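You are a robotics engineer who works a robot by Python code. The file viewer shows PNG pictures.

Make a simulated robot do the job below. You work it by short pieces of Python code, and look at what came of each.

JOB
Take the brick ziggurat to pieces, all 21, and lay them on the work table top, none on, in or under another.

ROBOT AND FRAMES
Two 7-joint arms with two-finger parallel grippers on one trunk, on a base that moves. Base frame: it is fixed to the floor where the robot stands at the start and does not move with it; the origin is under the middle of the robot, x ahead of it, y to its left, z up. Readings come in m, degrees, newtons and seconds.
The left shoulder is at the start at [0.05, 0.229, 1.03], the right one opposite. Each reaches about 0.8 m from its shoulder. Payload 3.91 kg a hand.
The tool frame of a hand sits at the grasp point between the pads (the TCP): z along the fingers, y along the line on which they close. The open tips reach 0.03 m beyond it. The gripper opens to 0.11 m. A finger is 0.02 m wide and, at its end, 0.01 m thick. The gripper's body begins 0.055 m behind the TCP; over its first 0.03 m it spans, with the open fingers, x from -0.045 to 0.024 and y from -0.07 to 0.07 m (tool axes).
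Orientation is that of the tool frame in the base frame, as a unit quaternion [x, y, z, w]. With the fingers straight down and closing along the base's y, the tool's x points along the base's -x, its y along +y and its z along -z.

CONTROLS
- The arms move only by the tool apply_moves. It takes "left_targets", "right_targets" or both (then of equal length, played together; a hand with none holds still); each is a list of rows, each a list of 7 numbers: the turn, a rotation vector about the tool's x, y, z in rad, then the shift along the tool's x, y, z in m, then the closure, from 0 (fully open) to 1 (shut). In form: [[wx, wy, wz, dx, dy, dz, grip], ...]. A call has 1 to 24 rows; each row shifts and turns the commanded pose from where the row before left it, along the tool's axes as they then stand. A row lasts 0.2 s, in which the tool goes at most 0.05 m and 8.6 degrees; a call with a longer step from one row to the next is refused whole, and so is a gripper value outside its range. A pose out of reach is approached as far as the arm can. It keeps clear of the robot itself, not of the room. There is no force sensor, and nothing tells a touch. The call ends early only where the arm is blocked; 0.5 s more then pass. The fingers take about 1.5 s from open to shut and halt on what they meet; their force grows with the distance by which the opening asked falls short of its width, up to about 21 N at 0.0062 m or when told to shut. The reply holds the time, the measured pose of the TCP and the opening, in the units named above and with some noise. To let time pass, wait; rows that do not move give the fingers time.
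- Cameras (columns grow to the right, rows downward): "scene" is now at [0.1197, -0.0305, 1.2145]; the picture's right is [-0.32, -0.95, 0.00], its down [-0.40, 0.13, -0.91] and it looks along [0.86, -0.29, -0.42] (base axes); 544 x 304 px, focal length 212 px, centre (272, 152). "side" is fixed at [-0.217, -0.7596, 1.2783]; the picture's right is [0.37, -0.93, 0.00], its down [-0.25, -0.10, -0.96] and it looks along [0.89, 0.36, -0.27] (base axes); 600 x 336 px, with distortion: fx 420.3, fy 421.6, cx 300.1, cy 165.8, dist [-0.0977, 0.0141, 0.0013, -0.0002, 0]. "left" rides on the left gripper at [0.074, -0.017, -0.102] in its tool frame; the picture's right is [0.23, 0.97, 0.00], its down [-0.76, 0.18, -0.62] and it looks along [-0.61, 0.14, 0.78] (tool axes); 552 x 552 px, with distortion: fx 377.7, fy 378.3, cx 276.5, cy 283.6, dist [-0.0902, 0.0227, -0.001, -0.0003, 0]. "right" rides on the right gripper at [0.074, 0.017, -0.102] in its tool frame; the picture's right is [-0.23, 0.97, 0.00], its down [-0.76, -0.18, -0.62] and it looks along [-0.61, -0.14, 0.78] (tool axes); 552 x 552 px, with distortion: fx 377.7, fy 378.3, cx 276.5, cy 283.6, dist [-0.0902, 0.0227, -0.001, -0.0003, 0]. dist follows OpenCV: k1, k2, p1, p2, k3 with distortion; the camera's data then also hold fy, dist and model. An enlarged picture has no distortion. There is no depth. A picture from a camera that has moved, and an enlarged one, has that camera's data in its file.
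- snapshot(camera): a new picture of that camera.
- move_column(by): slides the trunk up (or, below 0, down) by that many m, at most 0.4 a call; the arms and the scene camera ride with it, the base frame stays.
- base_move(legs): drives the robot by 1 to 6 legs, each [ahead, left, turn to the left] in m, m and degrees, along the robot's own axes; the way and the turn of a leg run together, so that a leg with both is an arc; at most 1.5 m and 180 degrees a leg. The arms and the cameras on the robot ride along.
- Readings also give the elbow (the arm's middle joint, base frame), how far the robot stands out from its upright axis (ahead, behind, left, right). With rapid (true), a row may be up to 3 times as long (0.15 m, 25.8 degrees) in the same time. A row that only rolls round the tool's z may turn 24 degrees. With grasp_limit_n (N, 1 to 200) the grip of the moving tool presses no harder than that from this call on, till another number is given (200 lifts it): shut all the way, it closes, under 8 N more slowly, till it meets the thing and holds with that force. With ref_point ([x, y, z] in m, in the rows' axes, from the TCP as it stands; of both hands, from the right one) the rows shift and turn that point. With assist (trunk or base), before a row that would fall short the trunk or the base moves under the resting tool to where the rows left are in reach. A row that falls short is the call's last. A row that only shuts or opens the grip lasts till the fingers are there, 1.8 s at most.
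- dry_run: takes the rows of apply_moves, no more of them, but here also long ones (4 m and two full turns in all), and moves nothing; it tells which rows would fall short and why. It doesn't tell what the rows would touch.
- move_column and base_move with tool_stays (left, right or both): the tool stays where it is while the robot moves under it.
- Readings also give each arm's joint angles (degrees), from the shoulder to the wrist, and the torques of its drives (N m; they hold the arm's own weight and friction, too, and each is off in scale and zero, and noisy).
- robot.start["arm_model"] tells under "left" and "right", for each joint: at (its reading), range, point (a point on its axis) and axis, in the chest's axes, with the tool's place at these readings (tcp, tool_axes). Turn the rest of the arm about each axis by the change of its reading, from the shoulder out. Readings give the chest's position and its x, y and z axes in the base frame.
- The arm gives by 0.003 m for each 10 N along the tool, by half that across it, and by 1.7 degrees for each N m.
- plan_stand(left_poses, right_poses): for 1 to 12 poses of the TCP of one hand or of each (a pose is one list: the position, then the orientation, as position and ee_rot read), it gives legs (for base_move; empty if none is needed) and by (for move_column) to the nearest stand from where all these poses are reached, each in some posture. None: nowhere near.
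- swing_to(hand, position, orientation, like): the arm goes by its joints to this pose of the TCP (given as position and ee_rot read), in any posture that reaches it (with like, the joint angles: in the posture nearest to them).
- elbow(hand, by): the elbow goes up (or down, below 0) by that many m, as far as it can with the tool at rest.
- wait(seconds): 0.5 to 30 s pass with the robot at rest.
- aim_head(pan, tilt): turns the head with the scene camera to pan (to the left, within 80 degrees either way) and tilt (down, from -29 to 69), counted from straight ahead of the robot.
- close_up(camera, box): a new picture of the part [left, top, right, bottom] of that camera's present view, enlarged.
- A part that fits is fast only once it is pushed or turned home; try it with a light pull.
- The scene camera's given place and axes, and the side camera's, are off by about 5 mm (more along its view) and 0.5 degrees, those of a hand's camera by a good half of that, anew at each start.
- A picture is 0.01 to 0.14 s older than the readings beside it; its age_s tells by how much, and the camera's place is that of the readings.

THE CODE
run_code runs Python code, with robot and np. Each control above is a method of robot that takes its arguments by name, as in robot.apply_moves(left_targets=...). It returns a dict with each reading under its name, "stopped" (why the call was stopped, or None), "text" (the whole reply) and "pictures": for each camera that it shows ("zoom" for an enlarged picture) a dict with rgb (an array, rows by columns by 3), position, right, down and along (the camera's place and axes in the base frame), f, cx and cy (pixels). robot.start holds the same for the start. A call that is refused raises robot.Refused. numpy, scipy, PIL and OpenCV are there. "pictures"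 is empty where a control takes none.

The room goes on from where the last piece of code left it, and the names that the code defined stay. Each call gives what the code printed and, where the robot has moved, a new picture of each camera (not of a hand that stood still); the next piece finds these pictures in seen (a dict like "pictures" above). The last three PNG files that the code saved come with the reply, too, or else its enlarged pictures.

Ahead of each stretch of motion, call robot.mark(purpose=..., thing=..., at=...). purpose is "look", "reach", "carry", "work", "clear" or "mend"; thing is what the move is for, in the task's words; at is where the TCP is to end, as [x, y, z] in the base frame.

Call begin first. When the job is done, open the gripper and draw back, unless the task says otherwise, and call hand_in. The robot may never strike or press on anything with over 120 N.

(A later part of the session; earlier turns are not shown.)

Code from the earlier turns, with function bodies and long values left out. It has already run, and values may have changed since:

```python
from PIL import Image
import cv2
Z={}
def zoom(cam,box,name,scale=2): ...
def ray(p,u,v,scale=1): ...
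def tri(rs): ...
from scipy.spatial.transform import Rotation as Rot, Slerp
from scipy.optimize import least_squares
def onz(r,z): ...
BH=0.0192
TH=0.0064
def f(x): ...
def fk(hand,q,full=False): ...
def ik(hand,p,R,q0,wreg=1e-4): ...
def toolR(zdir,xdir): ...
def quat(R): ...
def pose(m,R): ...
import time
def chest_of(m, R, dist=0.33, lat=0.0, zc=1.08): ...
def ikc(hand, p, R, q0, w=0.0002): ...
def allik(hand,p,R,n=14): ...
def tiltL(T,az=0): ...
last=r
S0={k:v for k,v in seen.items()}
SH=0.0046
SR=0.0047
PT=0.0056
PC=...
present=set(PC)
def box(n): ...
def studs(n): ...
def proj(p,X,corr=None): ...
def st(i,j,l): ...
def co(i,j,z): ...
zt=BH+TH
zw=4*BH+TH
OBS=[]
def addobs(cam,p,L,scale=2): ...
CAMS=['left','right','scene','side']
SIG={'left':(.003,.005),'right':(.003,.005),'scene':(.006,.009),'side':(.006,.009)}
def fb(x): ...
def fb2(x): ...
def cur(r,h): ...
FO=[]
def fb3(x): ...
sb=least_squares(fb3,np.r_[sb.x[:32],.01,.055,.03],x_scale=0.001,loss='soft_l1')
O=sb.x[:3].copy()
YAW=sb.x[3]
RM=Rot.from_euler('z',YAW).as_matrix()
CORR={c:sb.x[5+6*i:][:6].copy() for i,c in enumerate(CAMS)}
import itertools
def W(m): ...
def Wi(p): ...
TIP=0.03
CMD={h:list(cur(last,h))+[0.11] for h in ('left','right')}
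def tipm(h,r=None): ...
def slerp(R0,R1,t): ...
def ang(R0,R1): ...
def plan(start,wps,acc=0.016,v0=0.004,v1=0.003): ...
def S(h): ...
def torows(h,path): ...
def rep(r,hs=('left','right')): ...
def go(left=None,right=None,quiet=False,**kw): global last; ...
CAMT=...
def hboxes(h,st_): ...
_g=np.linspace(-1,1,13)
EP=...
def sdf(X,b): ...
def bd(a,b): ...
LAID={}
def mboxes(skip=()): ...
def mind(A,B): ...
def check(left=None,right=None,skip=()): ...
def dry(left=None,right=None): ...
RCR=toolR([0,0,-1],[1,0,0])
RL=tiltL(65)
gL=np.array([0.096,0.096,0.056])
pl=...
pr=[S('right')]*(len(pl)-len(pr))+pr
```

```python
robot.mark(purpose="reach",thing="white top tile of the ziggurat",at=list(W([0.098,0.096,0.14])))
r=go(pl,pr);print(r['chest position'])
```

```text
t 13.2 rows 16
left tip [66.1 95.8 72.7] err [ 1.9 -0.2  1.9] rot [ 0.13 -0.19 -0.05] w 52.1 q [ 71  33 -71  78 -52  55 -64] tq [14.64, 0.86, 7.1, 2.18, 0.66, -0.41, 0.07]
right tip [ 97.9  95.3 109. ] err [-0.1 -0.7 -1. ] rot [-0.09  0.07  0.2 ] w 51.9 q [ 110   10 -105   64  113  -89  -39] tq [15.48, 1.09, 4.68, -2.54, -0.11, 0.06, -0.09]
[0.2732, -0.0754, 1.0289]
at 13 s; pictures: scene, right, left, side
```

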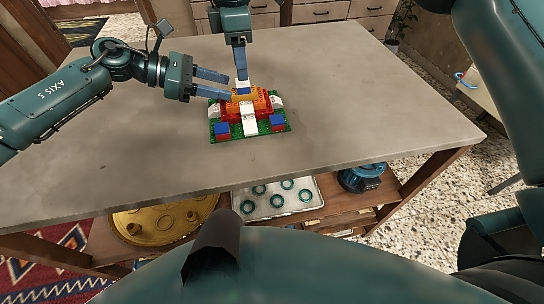

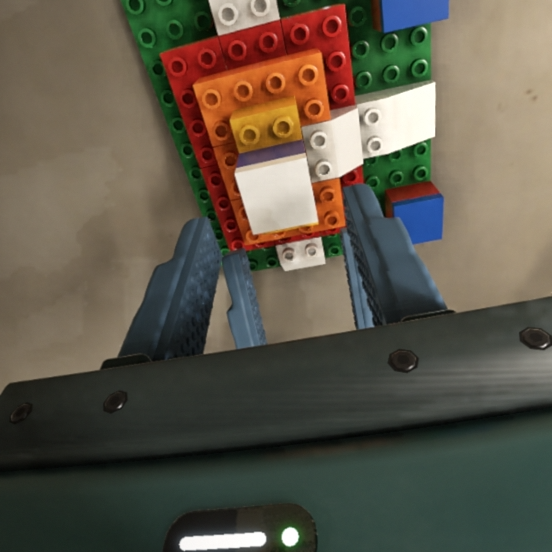

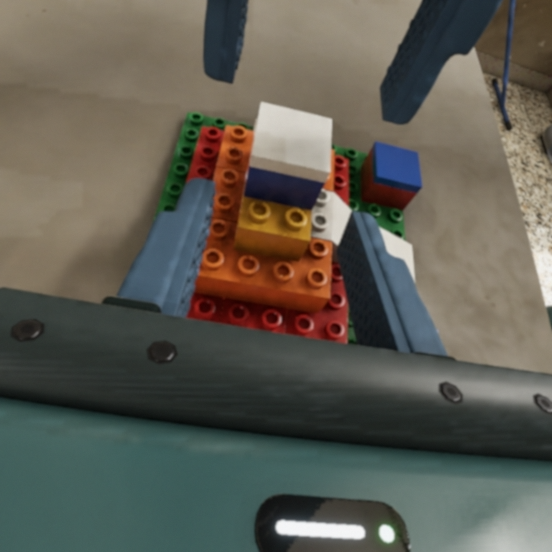

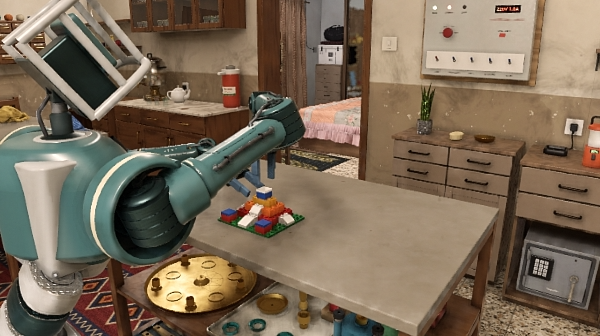

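```python
from scipy.ndimage import map_coordinates, gaussian_filter
def edges(names=None):
    E=[]
    for n in (names or present):
        lo,hi=box(n);c,r_,nc,nr,z,h,k,d=PC[n]
        if k!='slope':
            cs=[np.array([x,y,hi[2]]) for x,y in ((lo[0],lo[1]),(hi[0],lo[1]),(hi[0],hi[1]),(lo[0],hi[1]))]
            for i in range(4):
                a,b=cs[i],cs[(i+1)%4];L=np.linalg.norm(b-a)
                for t in np.arange(0.003,L-0.002,0.003): E.append((a+(b-a)*t/L,(b-a)/L,0))
                if n!='plate':
                    for t in np.arange(0.003,h-0.002,0.003): E.append((a-[0,0,t],np.array([0,0,1.]),0))
        for s_ in studs(n):
            for a in np.arange(0,6.28,0.524): E.append((s_+0.0029*np.array([np.cos(a),np.sin(a),0]),np.array([-np.sin(a),np.cos(a),0]),1))
    return np.array([e[0] for e in E]),np.array([e[1] for e in E]),np.array([e[2] for e in E])
def visible(X,cam,B):
    ok=np.ones(len(X),bool);D=cam-X;Ln=np.linalg.norm(D,axis=1);D=D/Ln[:,None]
    for b in B:
        o=(X-b[1])@b[2];d=D@b[2];d=np.where(np.abs(d)<1e-9,1e-9,d)
        t1=(-b[3]-o)/d;t2=(b[3]-o)/d;tn=np.minimum(t1,t2).max(1);tf=np.maximum(t1,t2).min(1)
        ok&=~((tf>np.maximum(tn,0.0008))&(tn<Ln-0.03))
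    return ok
def occl(r,grow=0.002):
    B=[(n,(box(n)[0]+box(n)[1])/2,np.eye(3),(box(n)[1]-box(n)[0])/2-0.0002) for n in present]
    for h in ('left','right'):
        B+=[(b[0],b[1],b[2],b[3]+grow) for b in hboxes(h,tipm(h,r)+(r[h+'_width'],)) if b[0]!='cam']
    return B
def overlay(cam,p,name,r=None,scale=2,extra=None):
    r=r or last;X,T,K=edges();v=visible(X,Wi(p['position']),occl(r))
    im=cv2.resize(p['rgb'],None,fx=scale,fy=scale,interpolation=cv2.INTER_CUBIC).copy()
    uv=(proj(p,O+X[v]@RM.T,CORR[cam])+.5)*scale-.5
    for u in uv:
        if np.abs(u).max()<4000: cv2.circle(im,(int(u[0]*16),int(u[1]*16)),20,(0,255,255),-1,cv2.LINE_AA,4)
    if extra is not None:
        for u in (proj(p,O+np.array(extra)@RM.T,CORR[cam])+.5)*scale-.5: cv2.circle(im,(int(u[0]),int(u[1])),4,(255,0,255),-1)
    Image.fromarray(im).save(name+'.png')
def zoomq(cam,box_):
    return robot.close_up(camera=cam,box=[int(b) for b in box_])['pictures']['zoom']
r2=zoomq('right',[150,0,450,300]);l2=zoomq('left',[150,80,430,360])
overlay('right',r2,'r2');overlay('left',l2,'l2')
```

```text
at 13 s; pictures: r2.png, l2.png
```

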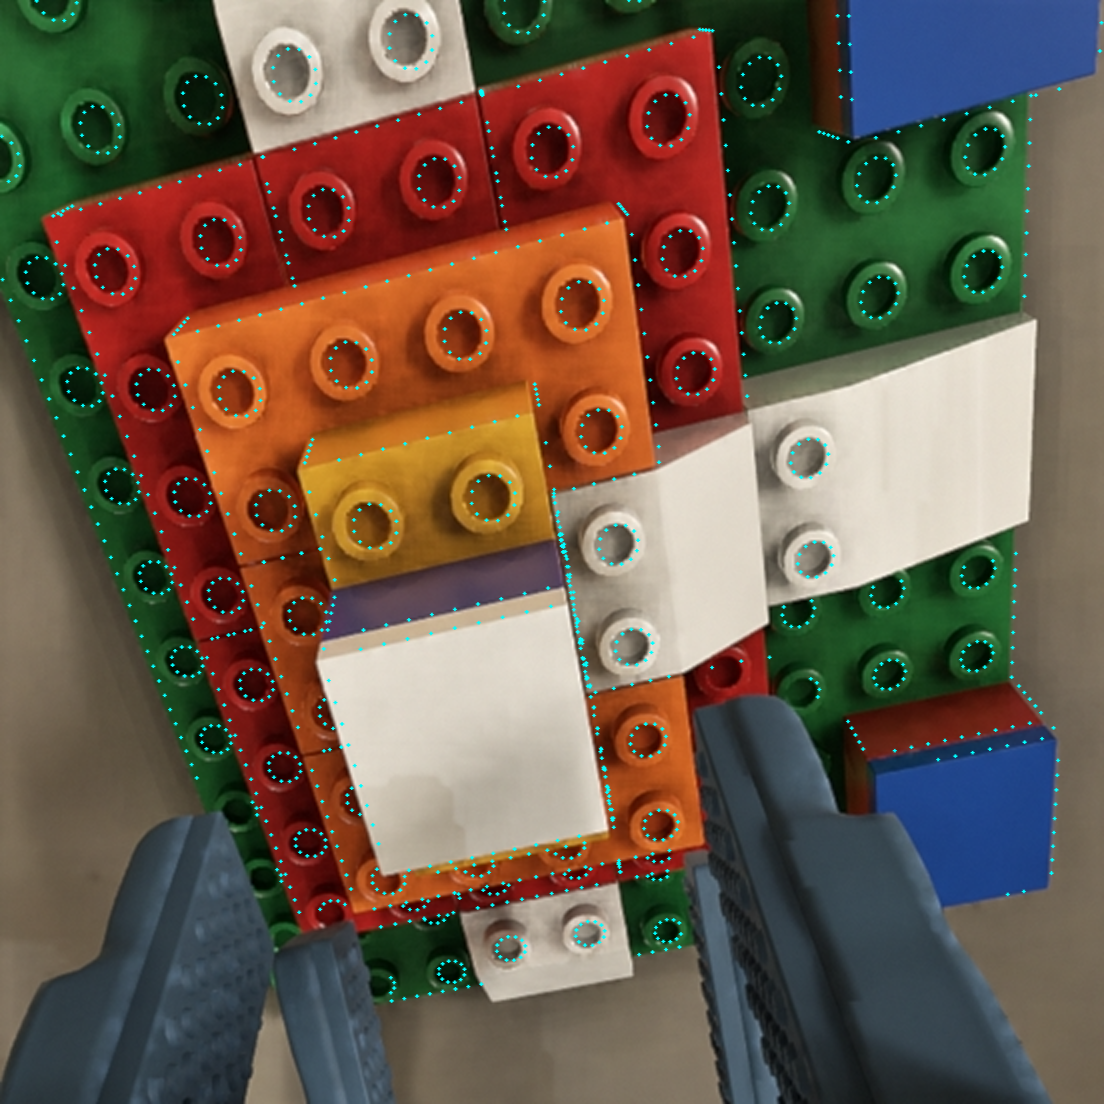

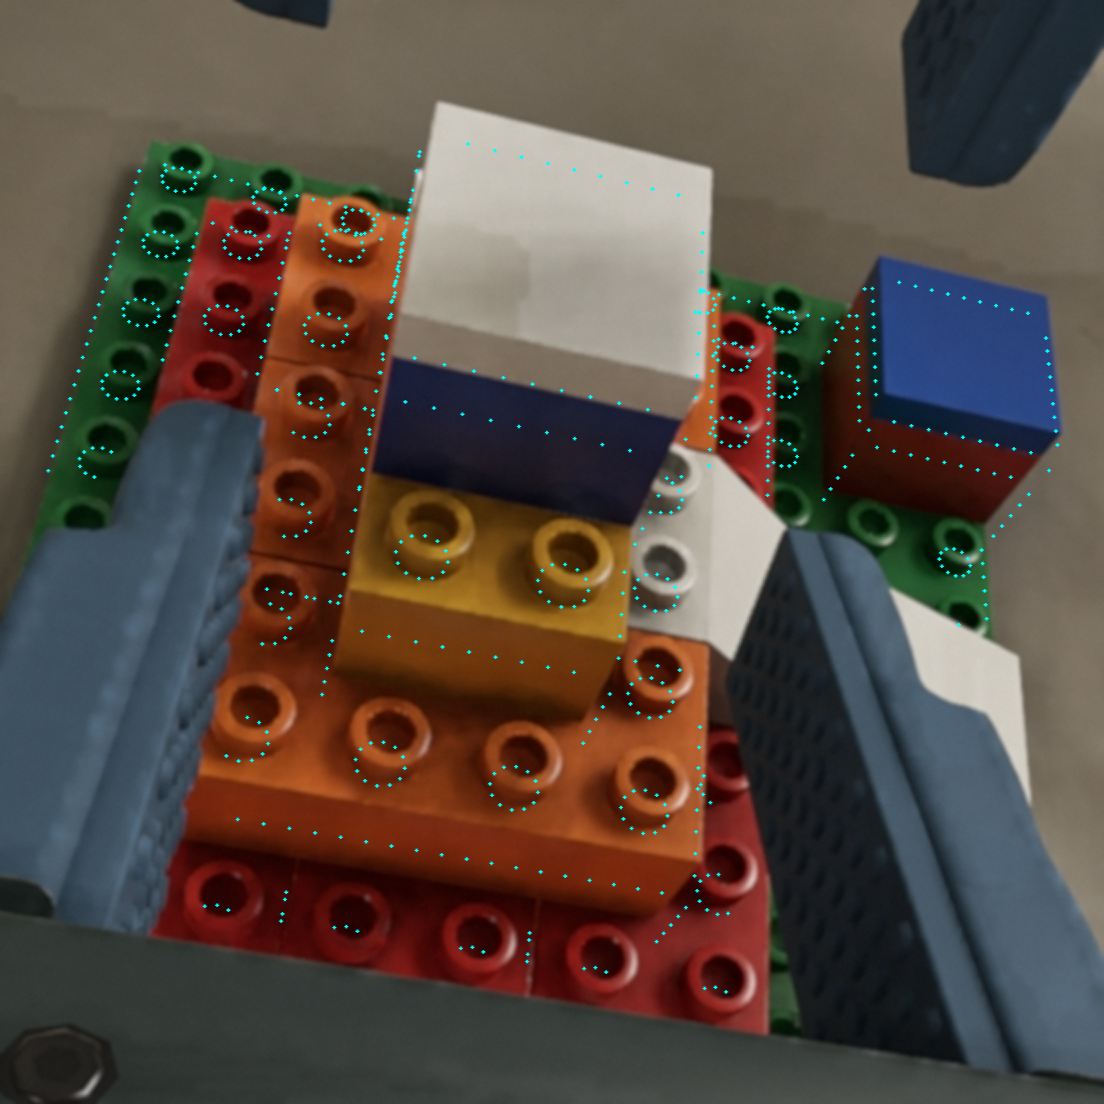

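```python
addobs('left',l2,[(co(7,7,zw),(437,102)),(co(7,5,zw),(713,169)),(co(5,5,zw),(702,379)),(co(5,7,zw),(399,312)),(co(4,7,3*BH),(351,591)),(co(4,5,3*BH),(623,641)),(st(4,6,3),(432,522)),(st(4,5,3),(572,552)),
(st(3,7,2),(254,702)),(st(3,6,2),(391,727)),(st(3,5,2),(523,750)),(st(3,4,2),(653,774)),(st(2,7,1),(223,893)),(st(2,5,1),(479,934)),(st(2,3,1),(722,974)),(co(11,2,zt),(881,257)),(co(11,0,zt),(1047,297)),(co(9,0,zt),(1060,431)),(co(9,2,zt),(882,395)),(co(12,10,0),(149,142)),(co(3,4,2*BH),(703,860))])
addobs('right',r2,[(co(7,7,zw),(322,659)),(co(7,5,zw),(566,603)),(co(5,5,zw),(607,831)),(co(5,7,zw),(384,876)),(co(10,9,BH),(43,216)),(co(10,3,BH),(712,37)),(co(9,8,2*BH),(166,336)),(co(9,4,2*BH),(623,219)),(st(9,3,1),(664,116)),(st(9,5,1),(433,179)),(st(9,8,1),(106,269)),(st(8,4,2),(576,302)),(st(8,7,2),(231,391)),(st(7,5,3),(487,494)),(st(7,6,3),(367,522)),(st(6,4,2),(611,541)),(st(5,4,2),(627,646)),(st(1,5,1),(584,930)),(st(1,6,1),(506,943))])
def fb4(x):
    R=Rot.from_euler('z',x[3]).as_matrix();res=[]
    for k,(cam,p,M,uv) in enumerate(OBS):
        c=x[5+6*CAMS.index(cam):][:6]+x[35+6*k:][:6]
        M=M.copy();l=np.floor(M[:,2]/BH+1e-6);fr=M[:,2]-l*BH
        M[:,2]=l*x[29]+np.where(np.abs(fr-SH)<1e-5,x[30],0)+np.where(np.abs(fr-TH)<1e-5,x[31],0)
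        res.append(((proj(p,x[:3]+x[4]*M@R.T,c)-uv)/0.7).ravel())
    res.append((x[35:].reshape(-1,6)/[.0004,.0004,.0004,.0015,.0015,.0015]).ravel())
    for i,cam in enumerate(CAMS):
        c=x[5+6*i:][:6];res.append(np.r_[c[:3]/SIG[cam][0],c[3:]/SIG[cam][1]])
    a,g,tz=x[32:35]
    for h,p,(pp,R),sy,uv in FO:
        X=np.array([[a,sy*g,tz],[-a,sy*g,tz]])@R.T+pp
        res.append(((proj(p,X,x[5+6*CAMS.index(h):][:6])-uv)/1.5).ravel())
    res.append([(x[4]-1)/0.001,(a-.01)/.0005,(g-.055)/.001,(tz-.03)/.0007])
    return np.concatenate(res)
sb=least_squares(fb4,np.r_[sb.x[:35],np.zeros(6*len(OBS))],x_scale=0.001)
print(sb.x[:5],np.degrees(sb.x[3]),np.sqrt(np.mean(sb.fun**2)),sb.x[29:35]);print(sb.x[5:29].reshape(4,6).round(4));print(sb.x[35:].reshape(-1,6).round(4))
print(np.sqrt(np.diag(np.linalg.inv(sb.jac.T@sb.jac)))[:5]);print(sb.fun[-20:].round(1))
for cam,p in (('left',l2),('right',r2)):
    pp,R=cur(last,cam);print(cam,R.T@(p['position']-pp),p['age_s'],seen[cam]['position'],p['position'])
pp,R=cur(robot.start,'left');print(R.T@(robot.start['pictures']['left']['position']-pp))
pp,R=cur(robot.start,'right');print(R.T@(robot.start['pictures']['right']['position']-pp))
r=robot.snapshot(camera='left');print(r.keys())
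```

```text
[ 0.72166245 -0.12986913  0.80670099 -1.82243859  1.00026791] -104.41803943093679 1.0833476905860802 [0.01927172 0.00405949 0.00651788 0.00989203 0.05677688 0.02906075]
[[-0.0004  0.0036 -0.0004  0.0005 -0.0012  0.0045]
 [-0.0026  0.0012 -0.003   0.001   0.0041  0.0011]
 [-0.0004 -0.0035 -0.      0.0005 -0.0037  0.0068]
 [ 0.0008 -0.0031 -0.0052 -0.0028  0.0013  0.0006]]
[[-0.0008  0.0003  0.0004 -0.0017 -0.0017 -0.0007]
 [ 0.0002 -0.0002  0.0003  0.001  -0.0003  0.0004]
 [-0.      0.     -0.      0.     -0.0002  0.0003]
 [ 0.     -0.      0.     -0.      0.0001 -0.0001]
 [ 0.     -0.     -0.     -0.0001  0.      0.    ]
 [ 0.0001  0.0005 -0.0005  0.0003  0.      0.0007]
 [ 0.0004 -0.     -0.0002 -0.0005  0.0022 -0.0002]]
[0.00031689 0.00035076 0.00051561 0.00125171 0.0008844 ]
[ 0.9 -0.6  0.2  0.1 -0.1 -0.5  0.  -0.  -0.7  0.5 -0.3 -0.3  0.1  0.4
 -0.1 -0.2  0.3 -0.2  1.8 -1.3]
left [ 0.07392664 -0.01768573 -0.1016539 ] 0.029 [ 0.8376 -0.1349  0.9983] [ 0.8376 -0.1349  0.9983]
right [ 0.07273499  0.01719072 -0.1027625 ] 0.03 [ 0.7561 -0.3135  1.0449] [ 0.7561 -0.3135  1.0449]
[ 0.07256765 -0.01624517 -0.1044    ]
[ 0.0738      0.01819276 -0.10363659]
dict_keys(['stopped', 'text', 'taken', 'pictures'])
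at 13 s; pictures: none, as the robot has not moved
```

```python
def camR(p):
    Rc=np.array([p['right'],p['down'],p['along']],float).T;U,_,Vt=np.linalg.svd(Rc);return U@Vt
RCT={}
for h in ('left','right'):
    L=[cur(robot.start,h)[1].T@camR(robot.start['pictures'][h]),[f for f in FO if f[0]==h][0][2][1].T@camR(S0[h]),cur(last,h)[1].T@camR(seen[h])]
    RCT[h]=Rot.from_matrix(L).mean().as_matrix()
    print(h,RCT[h].T.round(4),[round(ang(RCT[h],x),2) for x in L])
Mi=np.diag([1,-1,1.]);Mc=np.diag([-1,1,1.])
Rm=Rot.from_matrix([RCT['left'],Mi@RCT['right']@Mc]).mean().as_matrix();RCT={'left':Rm,'right':Mi@Rm@Mc};print(Rm.T.round(4))
def toolfromcam(h,p):
    R=camR(p)@RCT[h].T;return np.array(p['position'])-R@CAMT[h][0],R
FO=[(h,p,toolfromcam(h,p),sy,uv) for h,p,_,sy,uv in FO]
sb=least_squares(fb4,sb.x,x_scale=0.001)
print(sb.x[:5],np.degrees(sb.x[3]),np.sqrt(np.mean(sb.fun**2)),sb.x[29:35]);print(sb.x[5:29].reshape(4,6).round(4));print(sb.x[35:].reshape(-1,6).round(4))
print(sb.fun[-20:].round(1))
O=sb.x[:3].copy();YAW=sb.x[3];RM=Rot.from_euler('z',YAW).as_matrix();CORR={c:sb.x[5+6*i:][:6].copy() for i,c in enumerate(CAMS)}
for h in ('left','right'):
    p,R=toolfromcam(h,seen[h]);print(h,'cam',(Wi(p+TIP*R[:,2])*1000).round(1),'read',(tipm(h,last)[0]*1000).round(1),'cmd',(tipm(h)[0]*1000).round(1))
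    pf,Rf=fk(h,last[h+'_joint angles']);A=np.array(last['chest axes']).T;print('  fk',(Wi(np.array(last['chest position'])+A@(pf+TIP*Rf[:,2]))*1000).round(1))
lf=zoomq('left',[180,0,500,200])
p,R=toolfromcam('right',seen['right']);w=last['right_width']
X=np.array([[a*.01,b*w/2,.03] for a in (-1,1) for b in (-1,1)])@R.T+p
overlay('left',lf,'lf',extra=[Wi(x) for x in X])
```

```text
left [[ 0.2283  0.9736  0.0022]
 [-0.7607  0.1798 -0.6237]
 [-0.6076  0.1407  0.7817]] [np.float64(0.14), np.float64(0.1), np.float64(0.06)]
right [[-2.269e-01  9.739e-01 -7.000e-04]
 [-7.620e-01 -1.780e-01 -6.227e-01]
 [-6.065e-01 -1.407e-01  7.825e-01]] [np.float64(0.15), np.float64(0.08), np.float64(0.12)]
[[ 0.2276  0.9738  0.0014]
 [-0.7614  0.1789 -0.6232]
 [-0.6071  0.1407  0.7821]]
[ 0.72166067 -0.12931791  0.80698823 -1.82256543  1.00012114] -104.42530708499002 1.0809757228393972 [0.01926846 0.00404494 0.00653326 0.00984336 0.05645987 0.029376  ]
[[-0.0011  0.0039 -0.0011  0.0006 -0.0018  0.0043]
 [-0.0015  0.0018 -0.0024  0.0011  0.004   0.0007]
 [-0.0009 -0.0034 -0.0003  0.0006 -0.0037  0.0068]
 [ 0.0002 -0.0034 -0.005  -0.0028  0.0014  0.0007]]
[[-0.0001  0.0002  0.0007 -0.0017  0.0004  0.0003]
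 [-0.0002 -0.0003  0.0001  0.0011 -0.0017  0.0006]
 [-0.      0.     -0.     -0.0001 -0.0002  0.0003]
 [-0.     -0.      0.      0.0001  0.0001 -0.0001]
 [ 0.     -0.     -0.     -0.0001  0.      0.    ]
 [ 0.0008  0.0005 -0.0004  0.0001  0.001   0.001 ]
 [-0.0002 -0.0001 -0.0005 -0.0002  0.0012 -0.0003]]
[-0.2 -0.5 -0.7  0.5 -0.1 -0.9  0.1 -0.1  0.3  0.7  0.6 -0.2 -0.1  0.4
 -0.2 -0.4  0.1 -0.3  1.5 -0.9]
left cam [65.2 97.2 68.6] read [65.  96.3 68.9] cmd [63.1 96.5 67. ]
  fk [64.9 95.9 67.9]
right cam [ 95.5  96.  106. ] read [ 96.8  95.8 105.2] cmd [ 96.9  96.6 106.2]
  fk [ 96.9  95.1 105.7]
at 13 s; pictures: lf.png
```

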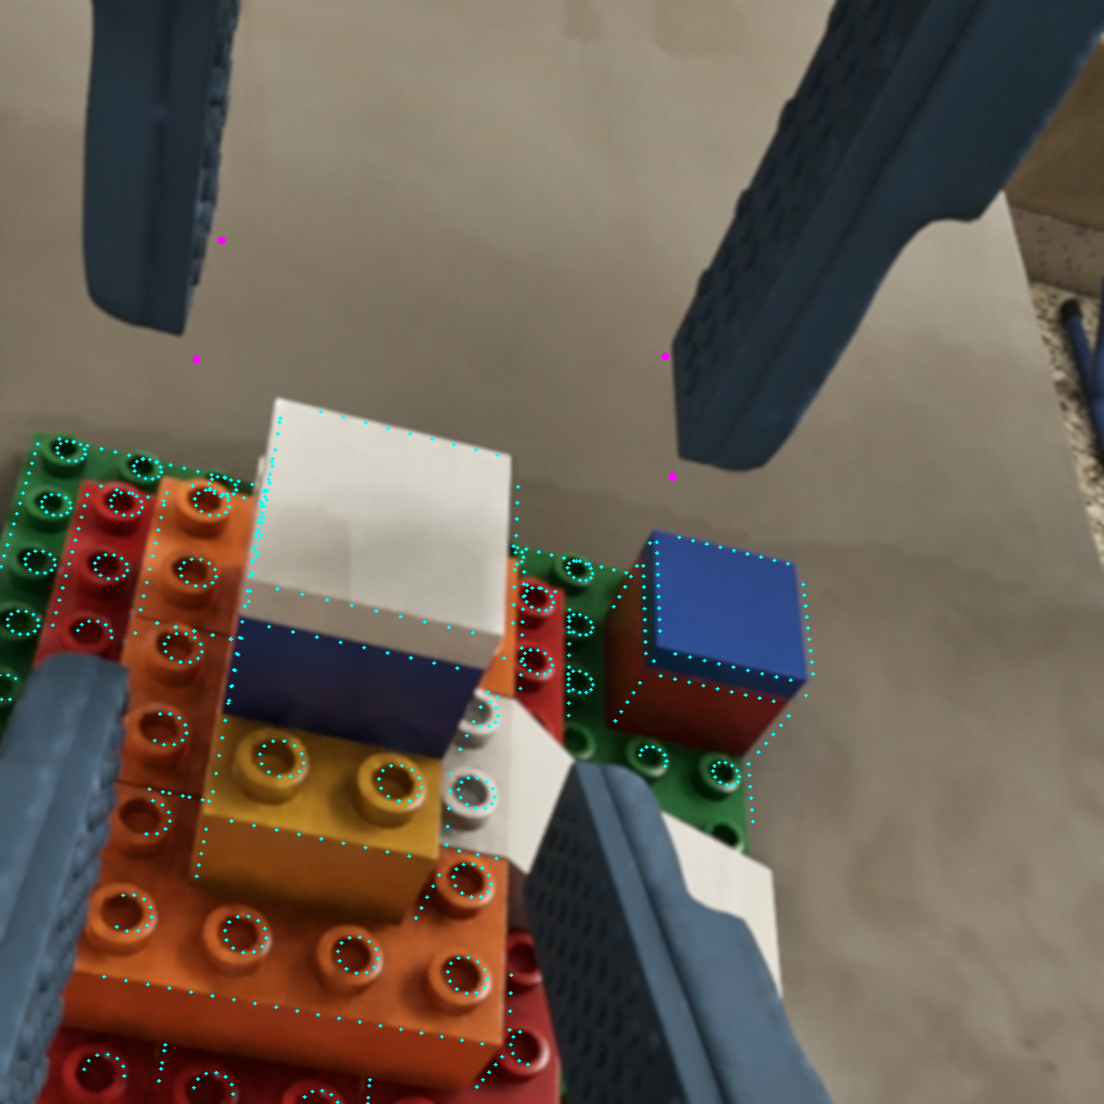

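```python
def meas(h,r=None):
    r=r or last;p1,R1=cur(r,h)
    pic=r['pictures'].get(h) if r.get('pictures') else None
    if pic is None: pic=robot.snapshot(camera=h)['pictures'][h]
    p2,R2=toolfromcam(h,pic);return (p1+p2)/2,slerp(R1,R2,0.5)
def sync(*hs):
    for h in hs: CMD[h][0],CMD[h][1]=meas(h)
print(last['pictures'].keys())
sync('left','right')
pl=plan(S('left'),[dict(p=gL+[0,0,-0.0005],R=RL,w=0.042,v=0.014)])
pr=plan(S('right'),[dict(p=[0.096,0.096,4*BH+0.0008],R=RCR,w=0.042,v=0.012)])
check(pl,pr)
robot.mark(purpose="reach",thing="white top tile of the ziggurat",at=list(W([0.096,0.096,0.108])))
r=go(pl,pr)
for h in ('left','right'):
    p,R=toolfromcam(h,r['pictures'][h]);print(h,'cam',(Wi(p+TIP*R[:,2])*1000).round(1))
lf=zoomq('left',[180,100,400,320]);overlay('left',lf,'lf')
zoom('scene',[215,60,275,110],'s')
```

```text
dict_keys([])
rows 3 3 {'hands': (0.0058, 'tip', 'tip', 2), 'left': (0.0034, 'tip', 'orM_studs', 2), 'right': (0.005, 'tip', 'wtile', 2)}
t 14.1 rows 3
left tip [95.  97.6 55. ] err [-1.   1.6 -0.5] rot [ 0.21 -0.25  0.09] w 42.0 q [ 71  28 -72  76 -54  52 -64] tq [13.79, -0.25, 6.3, 2.55, 0.59, -0.44, 0.11]
right tip [98.2 95.9 77.4] err [ 2.2 -0.1 -0.2] rot [-0.32 -0.04 -0.21] w 41.6 q [ 107   10 -105   66  111  -87  -37] tq [15.34, 1.84, 4.54, -1.9, -0.12, 0.13, -0.05]
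Traceback (most recent call last):
  File "code23", line 16, in <module>
    p,R=toolfromcam(h,r['pictures'][h]);print(h,'cam',(Wi(p+TIP*R[:,2])*1000).round(1))
                      ~~~~~~~~~~~~~^^^
KeyError: 'left'
at 14 s; pictures: scene, right, left, side
```

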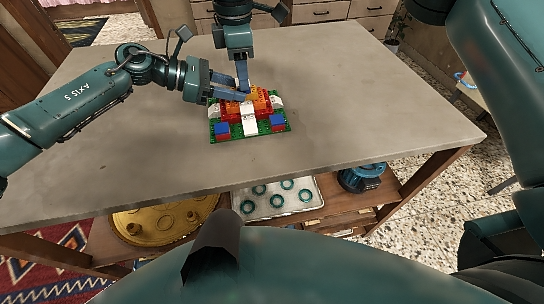

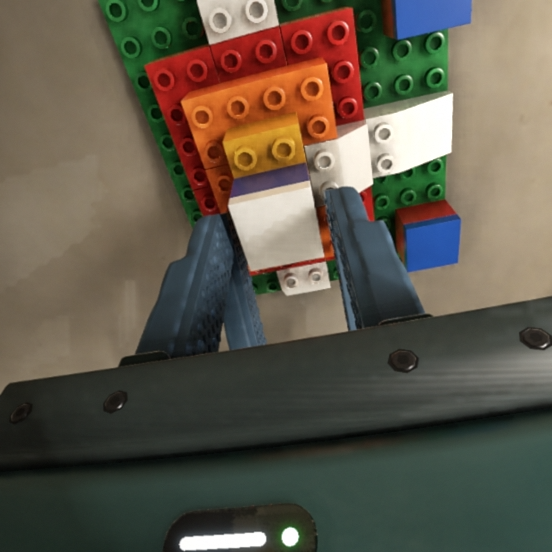

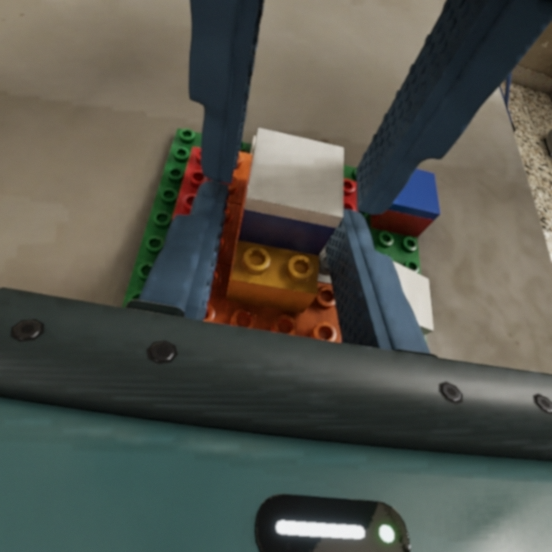

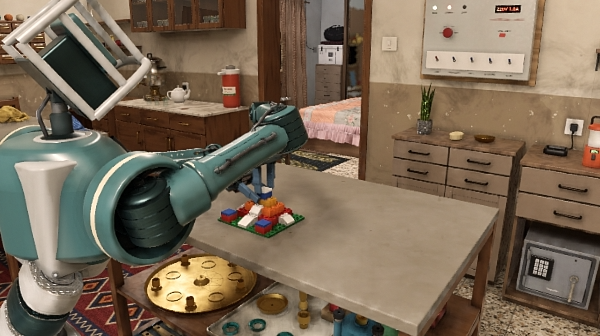

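```python
for h in ('left','right'):
    p,R=toolfromcam(h,seen[h]);print(h,'cam',(Wi(p+TIP*R[:,2])*1000).round(1))
lf=zoomq('left',[180,100,400,320]);overlay('left',lf,'lf',extra=[[u,v,4*BH] for u in (.087,.107) for v in (.096-.022,.096+.022)])
zoom('scene',[215,60,275,110],'s')
zoom('side',[230,160,310,215],'d')
```

```text
left cam [96.6 97.1 55.4]
right cam [97.3 94.3 79.9]
s {'position': array([ 0.3715, -0.1169,  1.172 ]), 'right': array([-0.444, -0.896,  0.   ]), 'down': array([-0.7058,  0.3498, -0.616 ]), 'along': array([ 0.552 , -0.2735, -0.7877]), 'f': 1288.7, 'cx': 436.2, 'cy': 559.4, 'age_s': 0.03} (304, 544, 3)
d {'position': array([-0.217 , -0.7596,  1.2783]), 'right': array([ 0.3729, -0.9279,  0.    ]), 'down': array([-0.2536, -0.1019, -0.9619]), 'along': array([ 0.8925,  0.3587, -0.2733]), 'f': 2533.2, 'cx': 482.1, 'cy': 35.0, 'age_s': 0.061} (332, 600, 3)
at 14 s; pictures: lf.png, s.png, d.png
```

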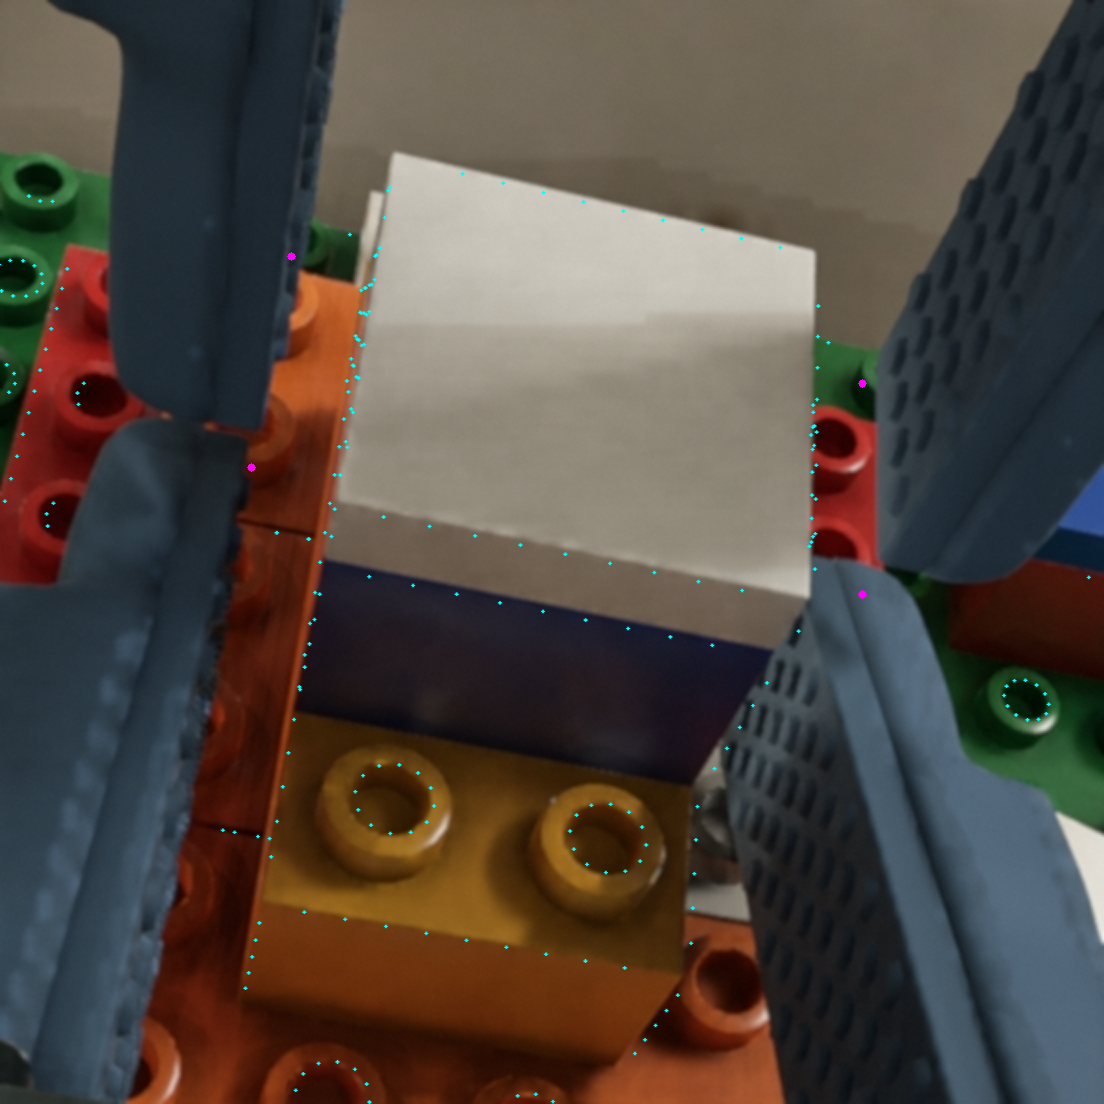

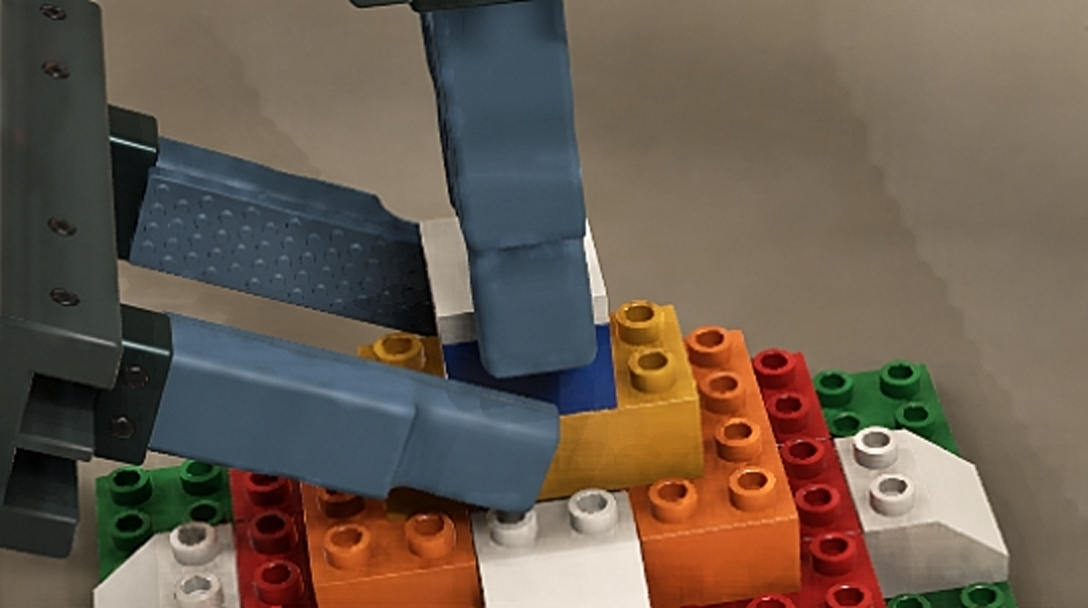

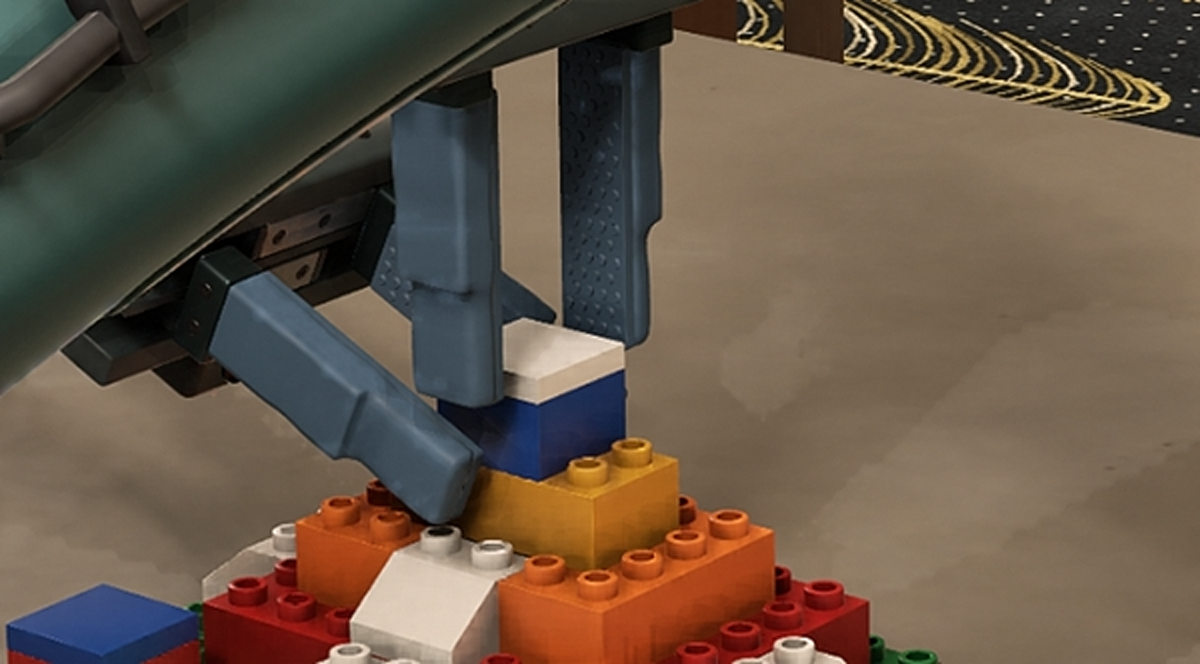

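```python
def meas(h):
    return toolfromcam(h,robot.snapshot(camera=h)['pictures'][h])
def mtip(h):
    p,R=meas(h);return Wi(p+TIP*R[:,2]),RM.T@R
def rep(r,hs=('left','right')):
    for h in hs:
        a,Ra=tipm(h);b,Rb=tipm(h,r);c,Rc=mtip(h)
        print(h,'true',(c*1000).round(1),'-cmd',((c-a)*1000).round(1),'read-cmd',((b-a)*1000).round(1),'rot',np.degrees(Rot.from_matrix(Rc@Ra.T).as_rotvec()).round(2),'w',round(r[h+'_width']*1000,1),'tq',r[h+'_joint torques'])
sync('left','right')
a=S('left');b=S('right')
tl=np.array([a[0][0],0.096,a[0][2]]);tr=np.array([b[0][0],0.096,4*BH+0.0006])
robot.mark(purpose="reach",thing="white top tile of the ziggurat",at=list(W(tr+[0,0,.03])))
r=go([(tl,RL,0.037),(tl,RL,0.0)],[(tr,RCR,0.037),(tr,RCR,0.0)])
print(r['chest position'])
lf=zoomq('left',[180,100,400,320]);overlay('left',lf,'lf')
zoom('side',[230,160,310,215],'d')
```

```text
t 14.9 rows 2
left true [95.1 96.2 54.9] -cmd [-1.5  0.2 -0.5] read-cmd [-0.5  0.5 -2.1] rot [-0.26  0.02  0.51] w 31.4 tq [13.11, -0.37, 6.48, 4.28, 1.02, 0.33, -0.07]
right true [96.1 96.  77.5] -cmd [-1.2  0.   0.1] read-cmd [-0.4  0.1 -0.7] rot [-0.02 -0.07  0.05] w 31.1 tq [15.22, 2.38, 4.28, -3.12, -0.85, 0.74, -0.01]
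[0.2732, -0.0754, 1.0289]
d {'position': array([-0.217 , -0.7596,  1.2783]), 'right': array([ 0.3729, -0.9279,  0.    ]), 'down': array([-0.2536, -0.1019, -0.9619]), 'along': array([ 0.8925,  0.3587, -0.2733]), 'f': 2533.2, 'cx': 482.1, 'cy': 35.0, 'age_s': 0.079} (332, 600, 3)
at 15 s; pictures: scene, right, left, side, lf.png, d.png
```

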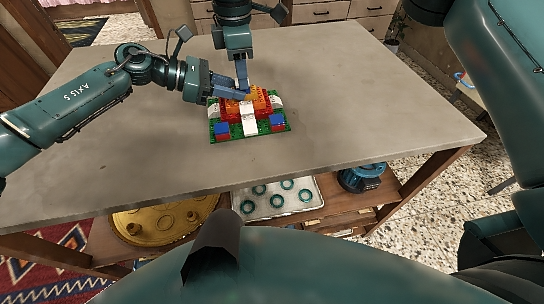

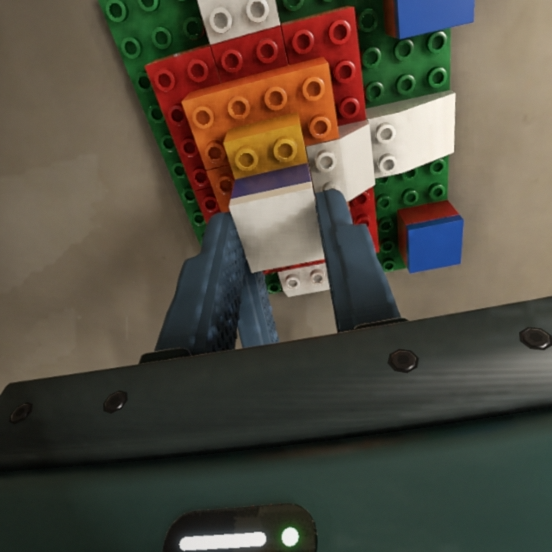

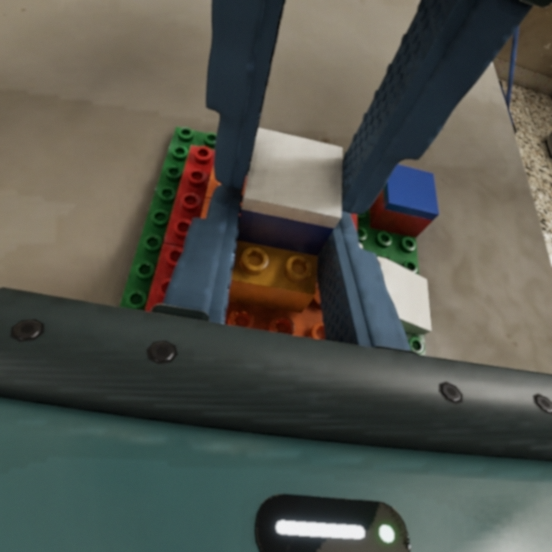

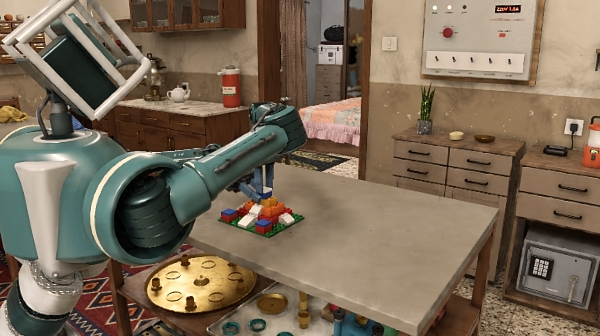

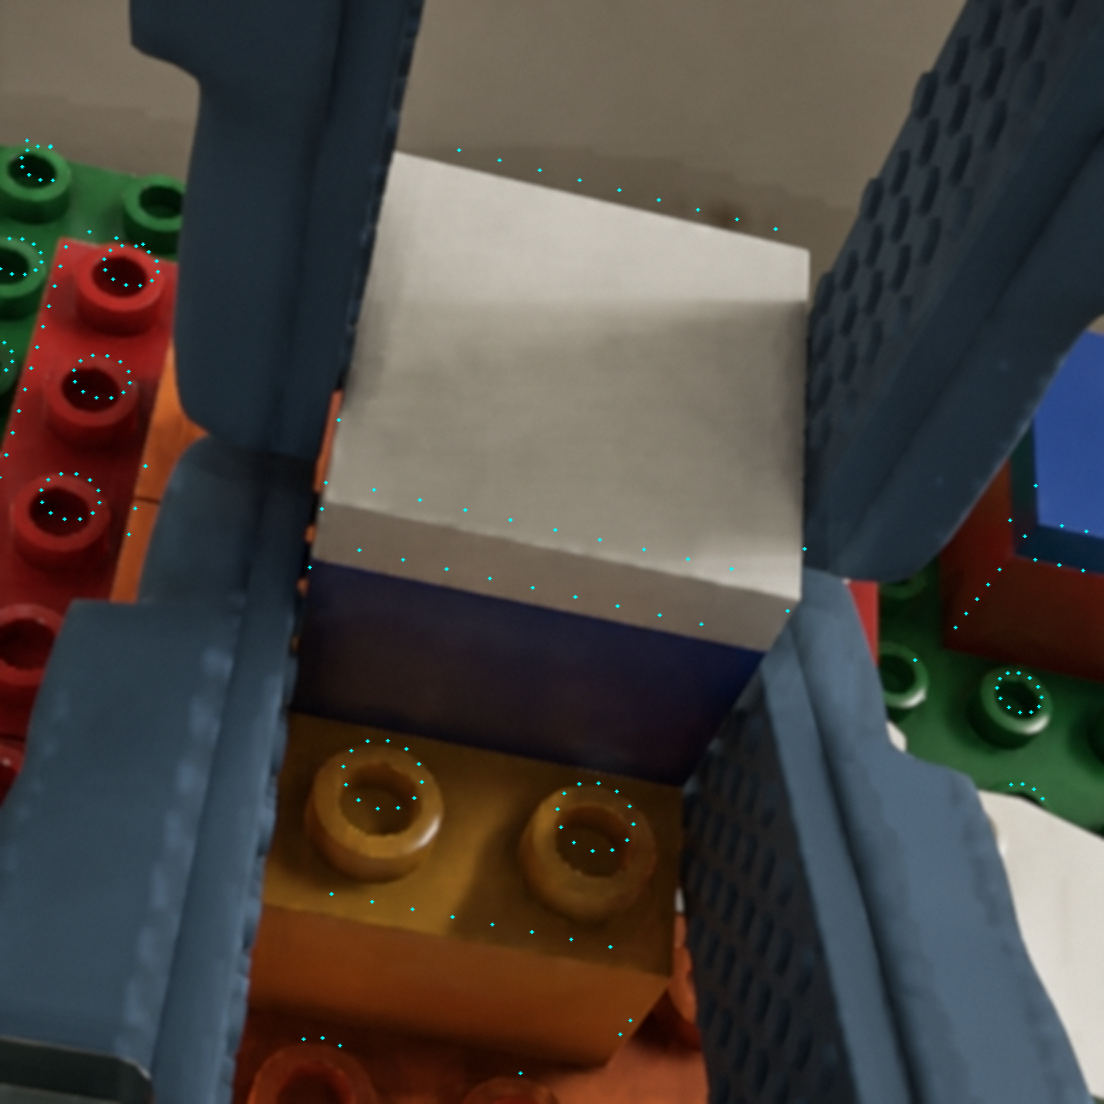

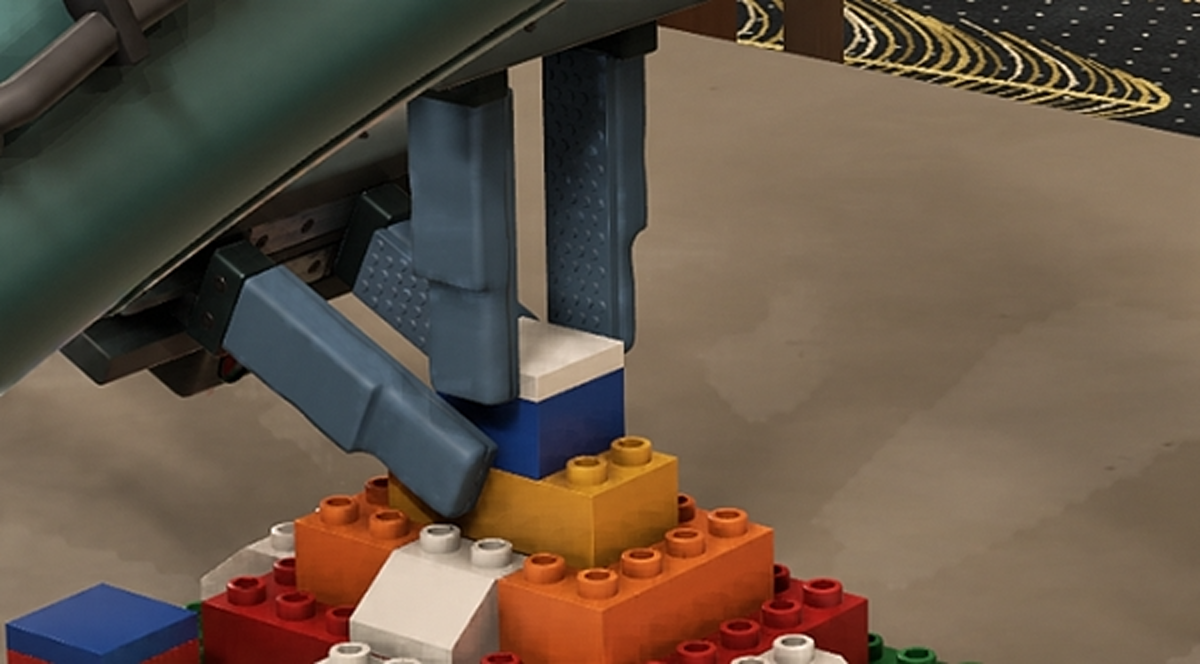

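```python
SH=0.0044
def edges(names=None):
    E=[]
    for n in (names or present):
        lo,hi=box(n);lo=lo+[1e-4,1e-4,0];hi=hi-[1e-4,1e-4,0];c,r_,nc,nr,z,h,k,d=PC[n]
        if k!='slope':
            cs=[np.array([x,y,hi[2]]) for x,y in ((lo[0],lo[1]),(hi[0],lo[1]),(hi[0],hi[1]),(lo[0],hi[1]))]
            for i in range(4):
                a,b=cs[i],cs[(i+1)%4];L=np.linalg.norm(b-a)
                for t in np.arange(0.002,L-0.001,0.002): E.append((a+(b-a)*t/L,(b-a)/L,0))
                if n!='plate':
                    for t in np.arange(0.002,h-0.001,0.002): E.append((a-[0,0,t],np.array([0,0,1.]),0))
        for s_ in studs(n):
            if any((box(m)[0]-1e-4<=s_).all() and (s_<=box(m)[1]).all() for m in present if m!=n): continue
            for a in np.arange(0,6.28,0.524): E.append((s_+0.0031*np.array([np.cos(a),np.sin(a),0]),np.array([-np.sin(a),np.cos(a),0]),1))
    return np.array([e[0] for e in E]),np.array([e[1] for e in E]),np.array([e[2] for e in E])
def fitpic(cam,p,r=None,pivot=None,name=None,search=10,names=None,extraB=(),sig=(.004,.015),x0=None):
    """rigid motion x (about pivot, model axes) that brings the model onto the picture"""
    r=r or last;X,T,K=edges(names);v=visible(X,Wi(p['position']),occl(r)+list(extraB));H,Wd=p['rgb'].shape[:2]
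    X,T,K=X[v],T[v],K[v];pivot=np.array([.096,.08,.02]) if pivot is None else np.array(pivot)
    def pr(x,Y): return proj(p,O+((Y-pivot)@Rot.from_rotvec(x[3:]).as_matrix().T+pivot+x[:3])@RM.T,CORR[cam])
    x=np.zeros(6) if x0 is None else np.array(x0,float);uv=pr(x,X);ok=(uv[:,0]>8)&(uv[:,0]<Wd-8)&(uv[:,1]>8)&(uv[:,1]<H-8)&((O+X@RM.T-p['position'])@p['along']>0.04);X,T,K=X[ok],T[ok],K[ok]
    im=np.sqrt(p['rgb'].astype(float)+5)
    def grads(s_): return [gaussian_filter(im,(s_,s_,0),order=o) for o in ((0,1,0),(1,0,0))]
    def gn(G,u,N):
        sh=u.shape[:-1];c=[u[...,1].ravel(),u[...,0].ravel()]
        g=[(map_coordinates(G[0][...,k],c,order=1,mode='nearest').reshape(sh)*N[...,0]+map_coordinates(G[1][...,k],c,order=1,mode='nearest').reshape(sh)*N[...,1]) for k in range(3)]
        return np.sqrt(sum(a*a for a in g))
    def nrm(x):
        u=pr(x,X);t=pr(x,X+T*1e-4)-u;t/=np.linalg.norm(t,axis=1)[:,None]+1e-12;return u,np.c_[-t[:,1],t[:,0]]
    G=grads(1.2);u,N=nrm(x);best=(-1,0)
    for a in range(-search,search+1):
        for b in range(-search,search+1):
            sc=np.tanh(gn(G,u+[a,b],N)/0.6).mean()
            if sc>best[0]: best=(sc,np.array([a,b]))
    pw=np.r_[[1/sig[0]]*3,[1/sig[1]]*3];xs=x.copy()
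    x=least_squares(lambda y:np.r_[(pr(y,X[::10])-u[::10]-best[1]).ravel()*.3,(y-xs)*pw],x,x_scale=1e-3).x
    G=grads(0.9)
    for s_ in (3,3,2.5,2,2,1.5,1.5):
        u,N=nrm(x);ts=np.arange(-s_,s_+.01,.25);g=gn(G,u[:,None]+ts[None,:,None]*N[:,None],N[:,None]);i=g.argmax(1);gm=g.max(1)
        good=(i>0)&(i<len(ts)-1)&(gm>0.12);tg=u+ts[i][:,None]*N;wt=np.minimum(gm,0.6)/0.6*good
        so=least_squares(lambda y:np.r_[((pr(y,X)-tg)*N).sum(1)*wt,(y-xs)*pw*.7],x,x_scale=1e-3,loss='soft_l1',f_scale=0.5);x=so.x
    if name:
        o=cv2.resize(p['rgb'],None,fx=2,fy=2,interpolation=cv2.INTER_CUBIC).copy()
        for q in (pr(x,X)+.5)*2-.5: cv2.circle(o,(int(q[0]*16),int(q[1]*16)),16,(0,255,255),-1,cv2.LINE_AA,4)
        Image.fromarray(o).save(name+'.png')
    return x,pivot,(int(good.sum()),len(X),round(float(np.sqrt(np.mean(so.fun[:-6][good]**2))),2))
def pnp(h,name=None,p=None,**kw):
    """tip pose of hand h relative to the model, from its own camera"""
    p=p or robot.snapshot(camera=h)['pictures'][h];pp,R=toolfromcam(h,p);t=Wi(pp+TIP*R[:,2])
    x,pv,q=fitpic(h,p,pivot=t,name=name,**kw);Rx=Rot.from_rotvec(x[3:]).as_matrix()
    t2=Rx.T@(t-pv-x[:3])+pv;R2=Rx.T@RM.T@R;a,Ra=tipm(h)
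    print(h,'pnp',(t2*1000).round(1),'-cmd',((t2-a)*1000).round(1),'rot',np.degrees(Rot.from_matrix(R2@Ra.T).as_rotvec()).round(2),q)
    return t2,R2
t0=time.time()
pnp('left','pl');pnp('right','pr');pnp('right',p=zoomq('right',[130,0,460,330]));pnp('left',p=zoomq('left',[130,90,440,360]));print(time.time()-t0)
```

```text
left pnp [96.9 95.3 54.7] -cmd [ 0.3 -0.7 -0.8] rot [ 0.13 -0.04 -0.17] (366, 456, 0.65)
right pnp [96.3 96.2 75.8] -cmd [-0.9  0.2 -1.6] rot [ 0.07 -0.03 -0.42] (1218, 1369, 0.57)
right pnp [96.4 96.2 75.7] -cmd [-0.8  0.2 -1.7] rot [ 0.09 -0.09 -0.49] (1232, 1364, 0.64)
left pnp [97.  95.7 54.5] -cmd [ 0.4 -0.3 -0.9] rot [-0.14  0.07 -0.08] (362, 449, 0.71)
7.043699264526367
at 15 s; pictures: pl.png, pr.png
```

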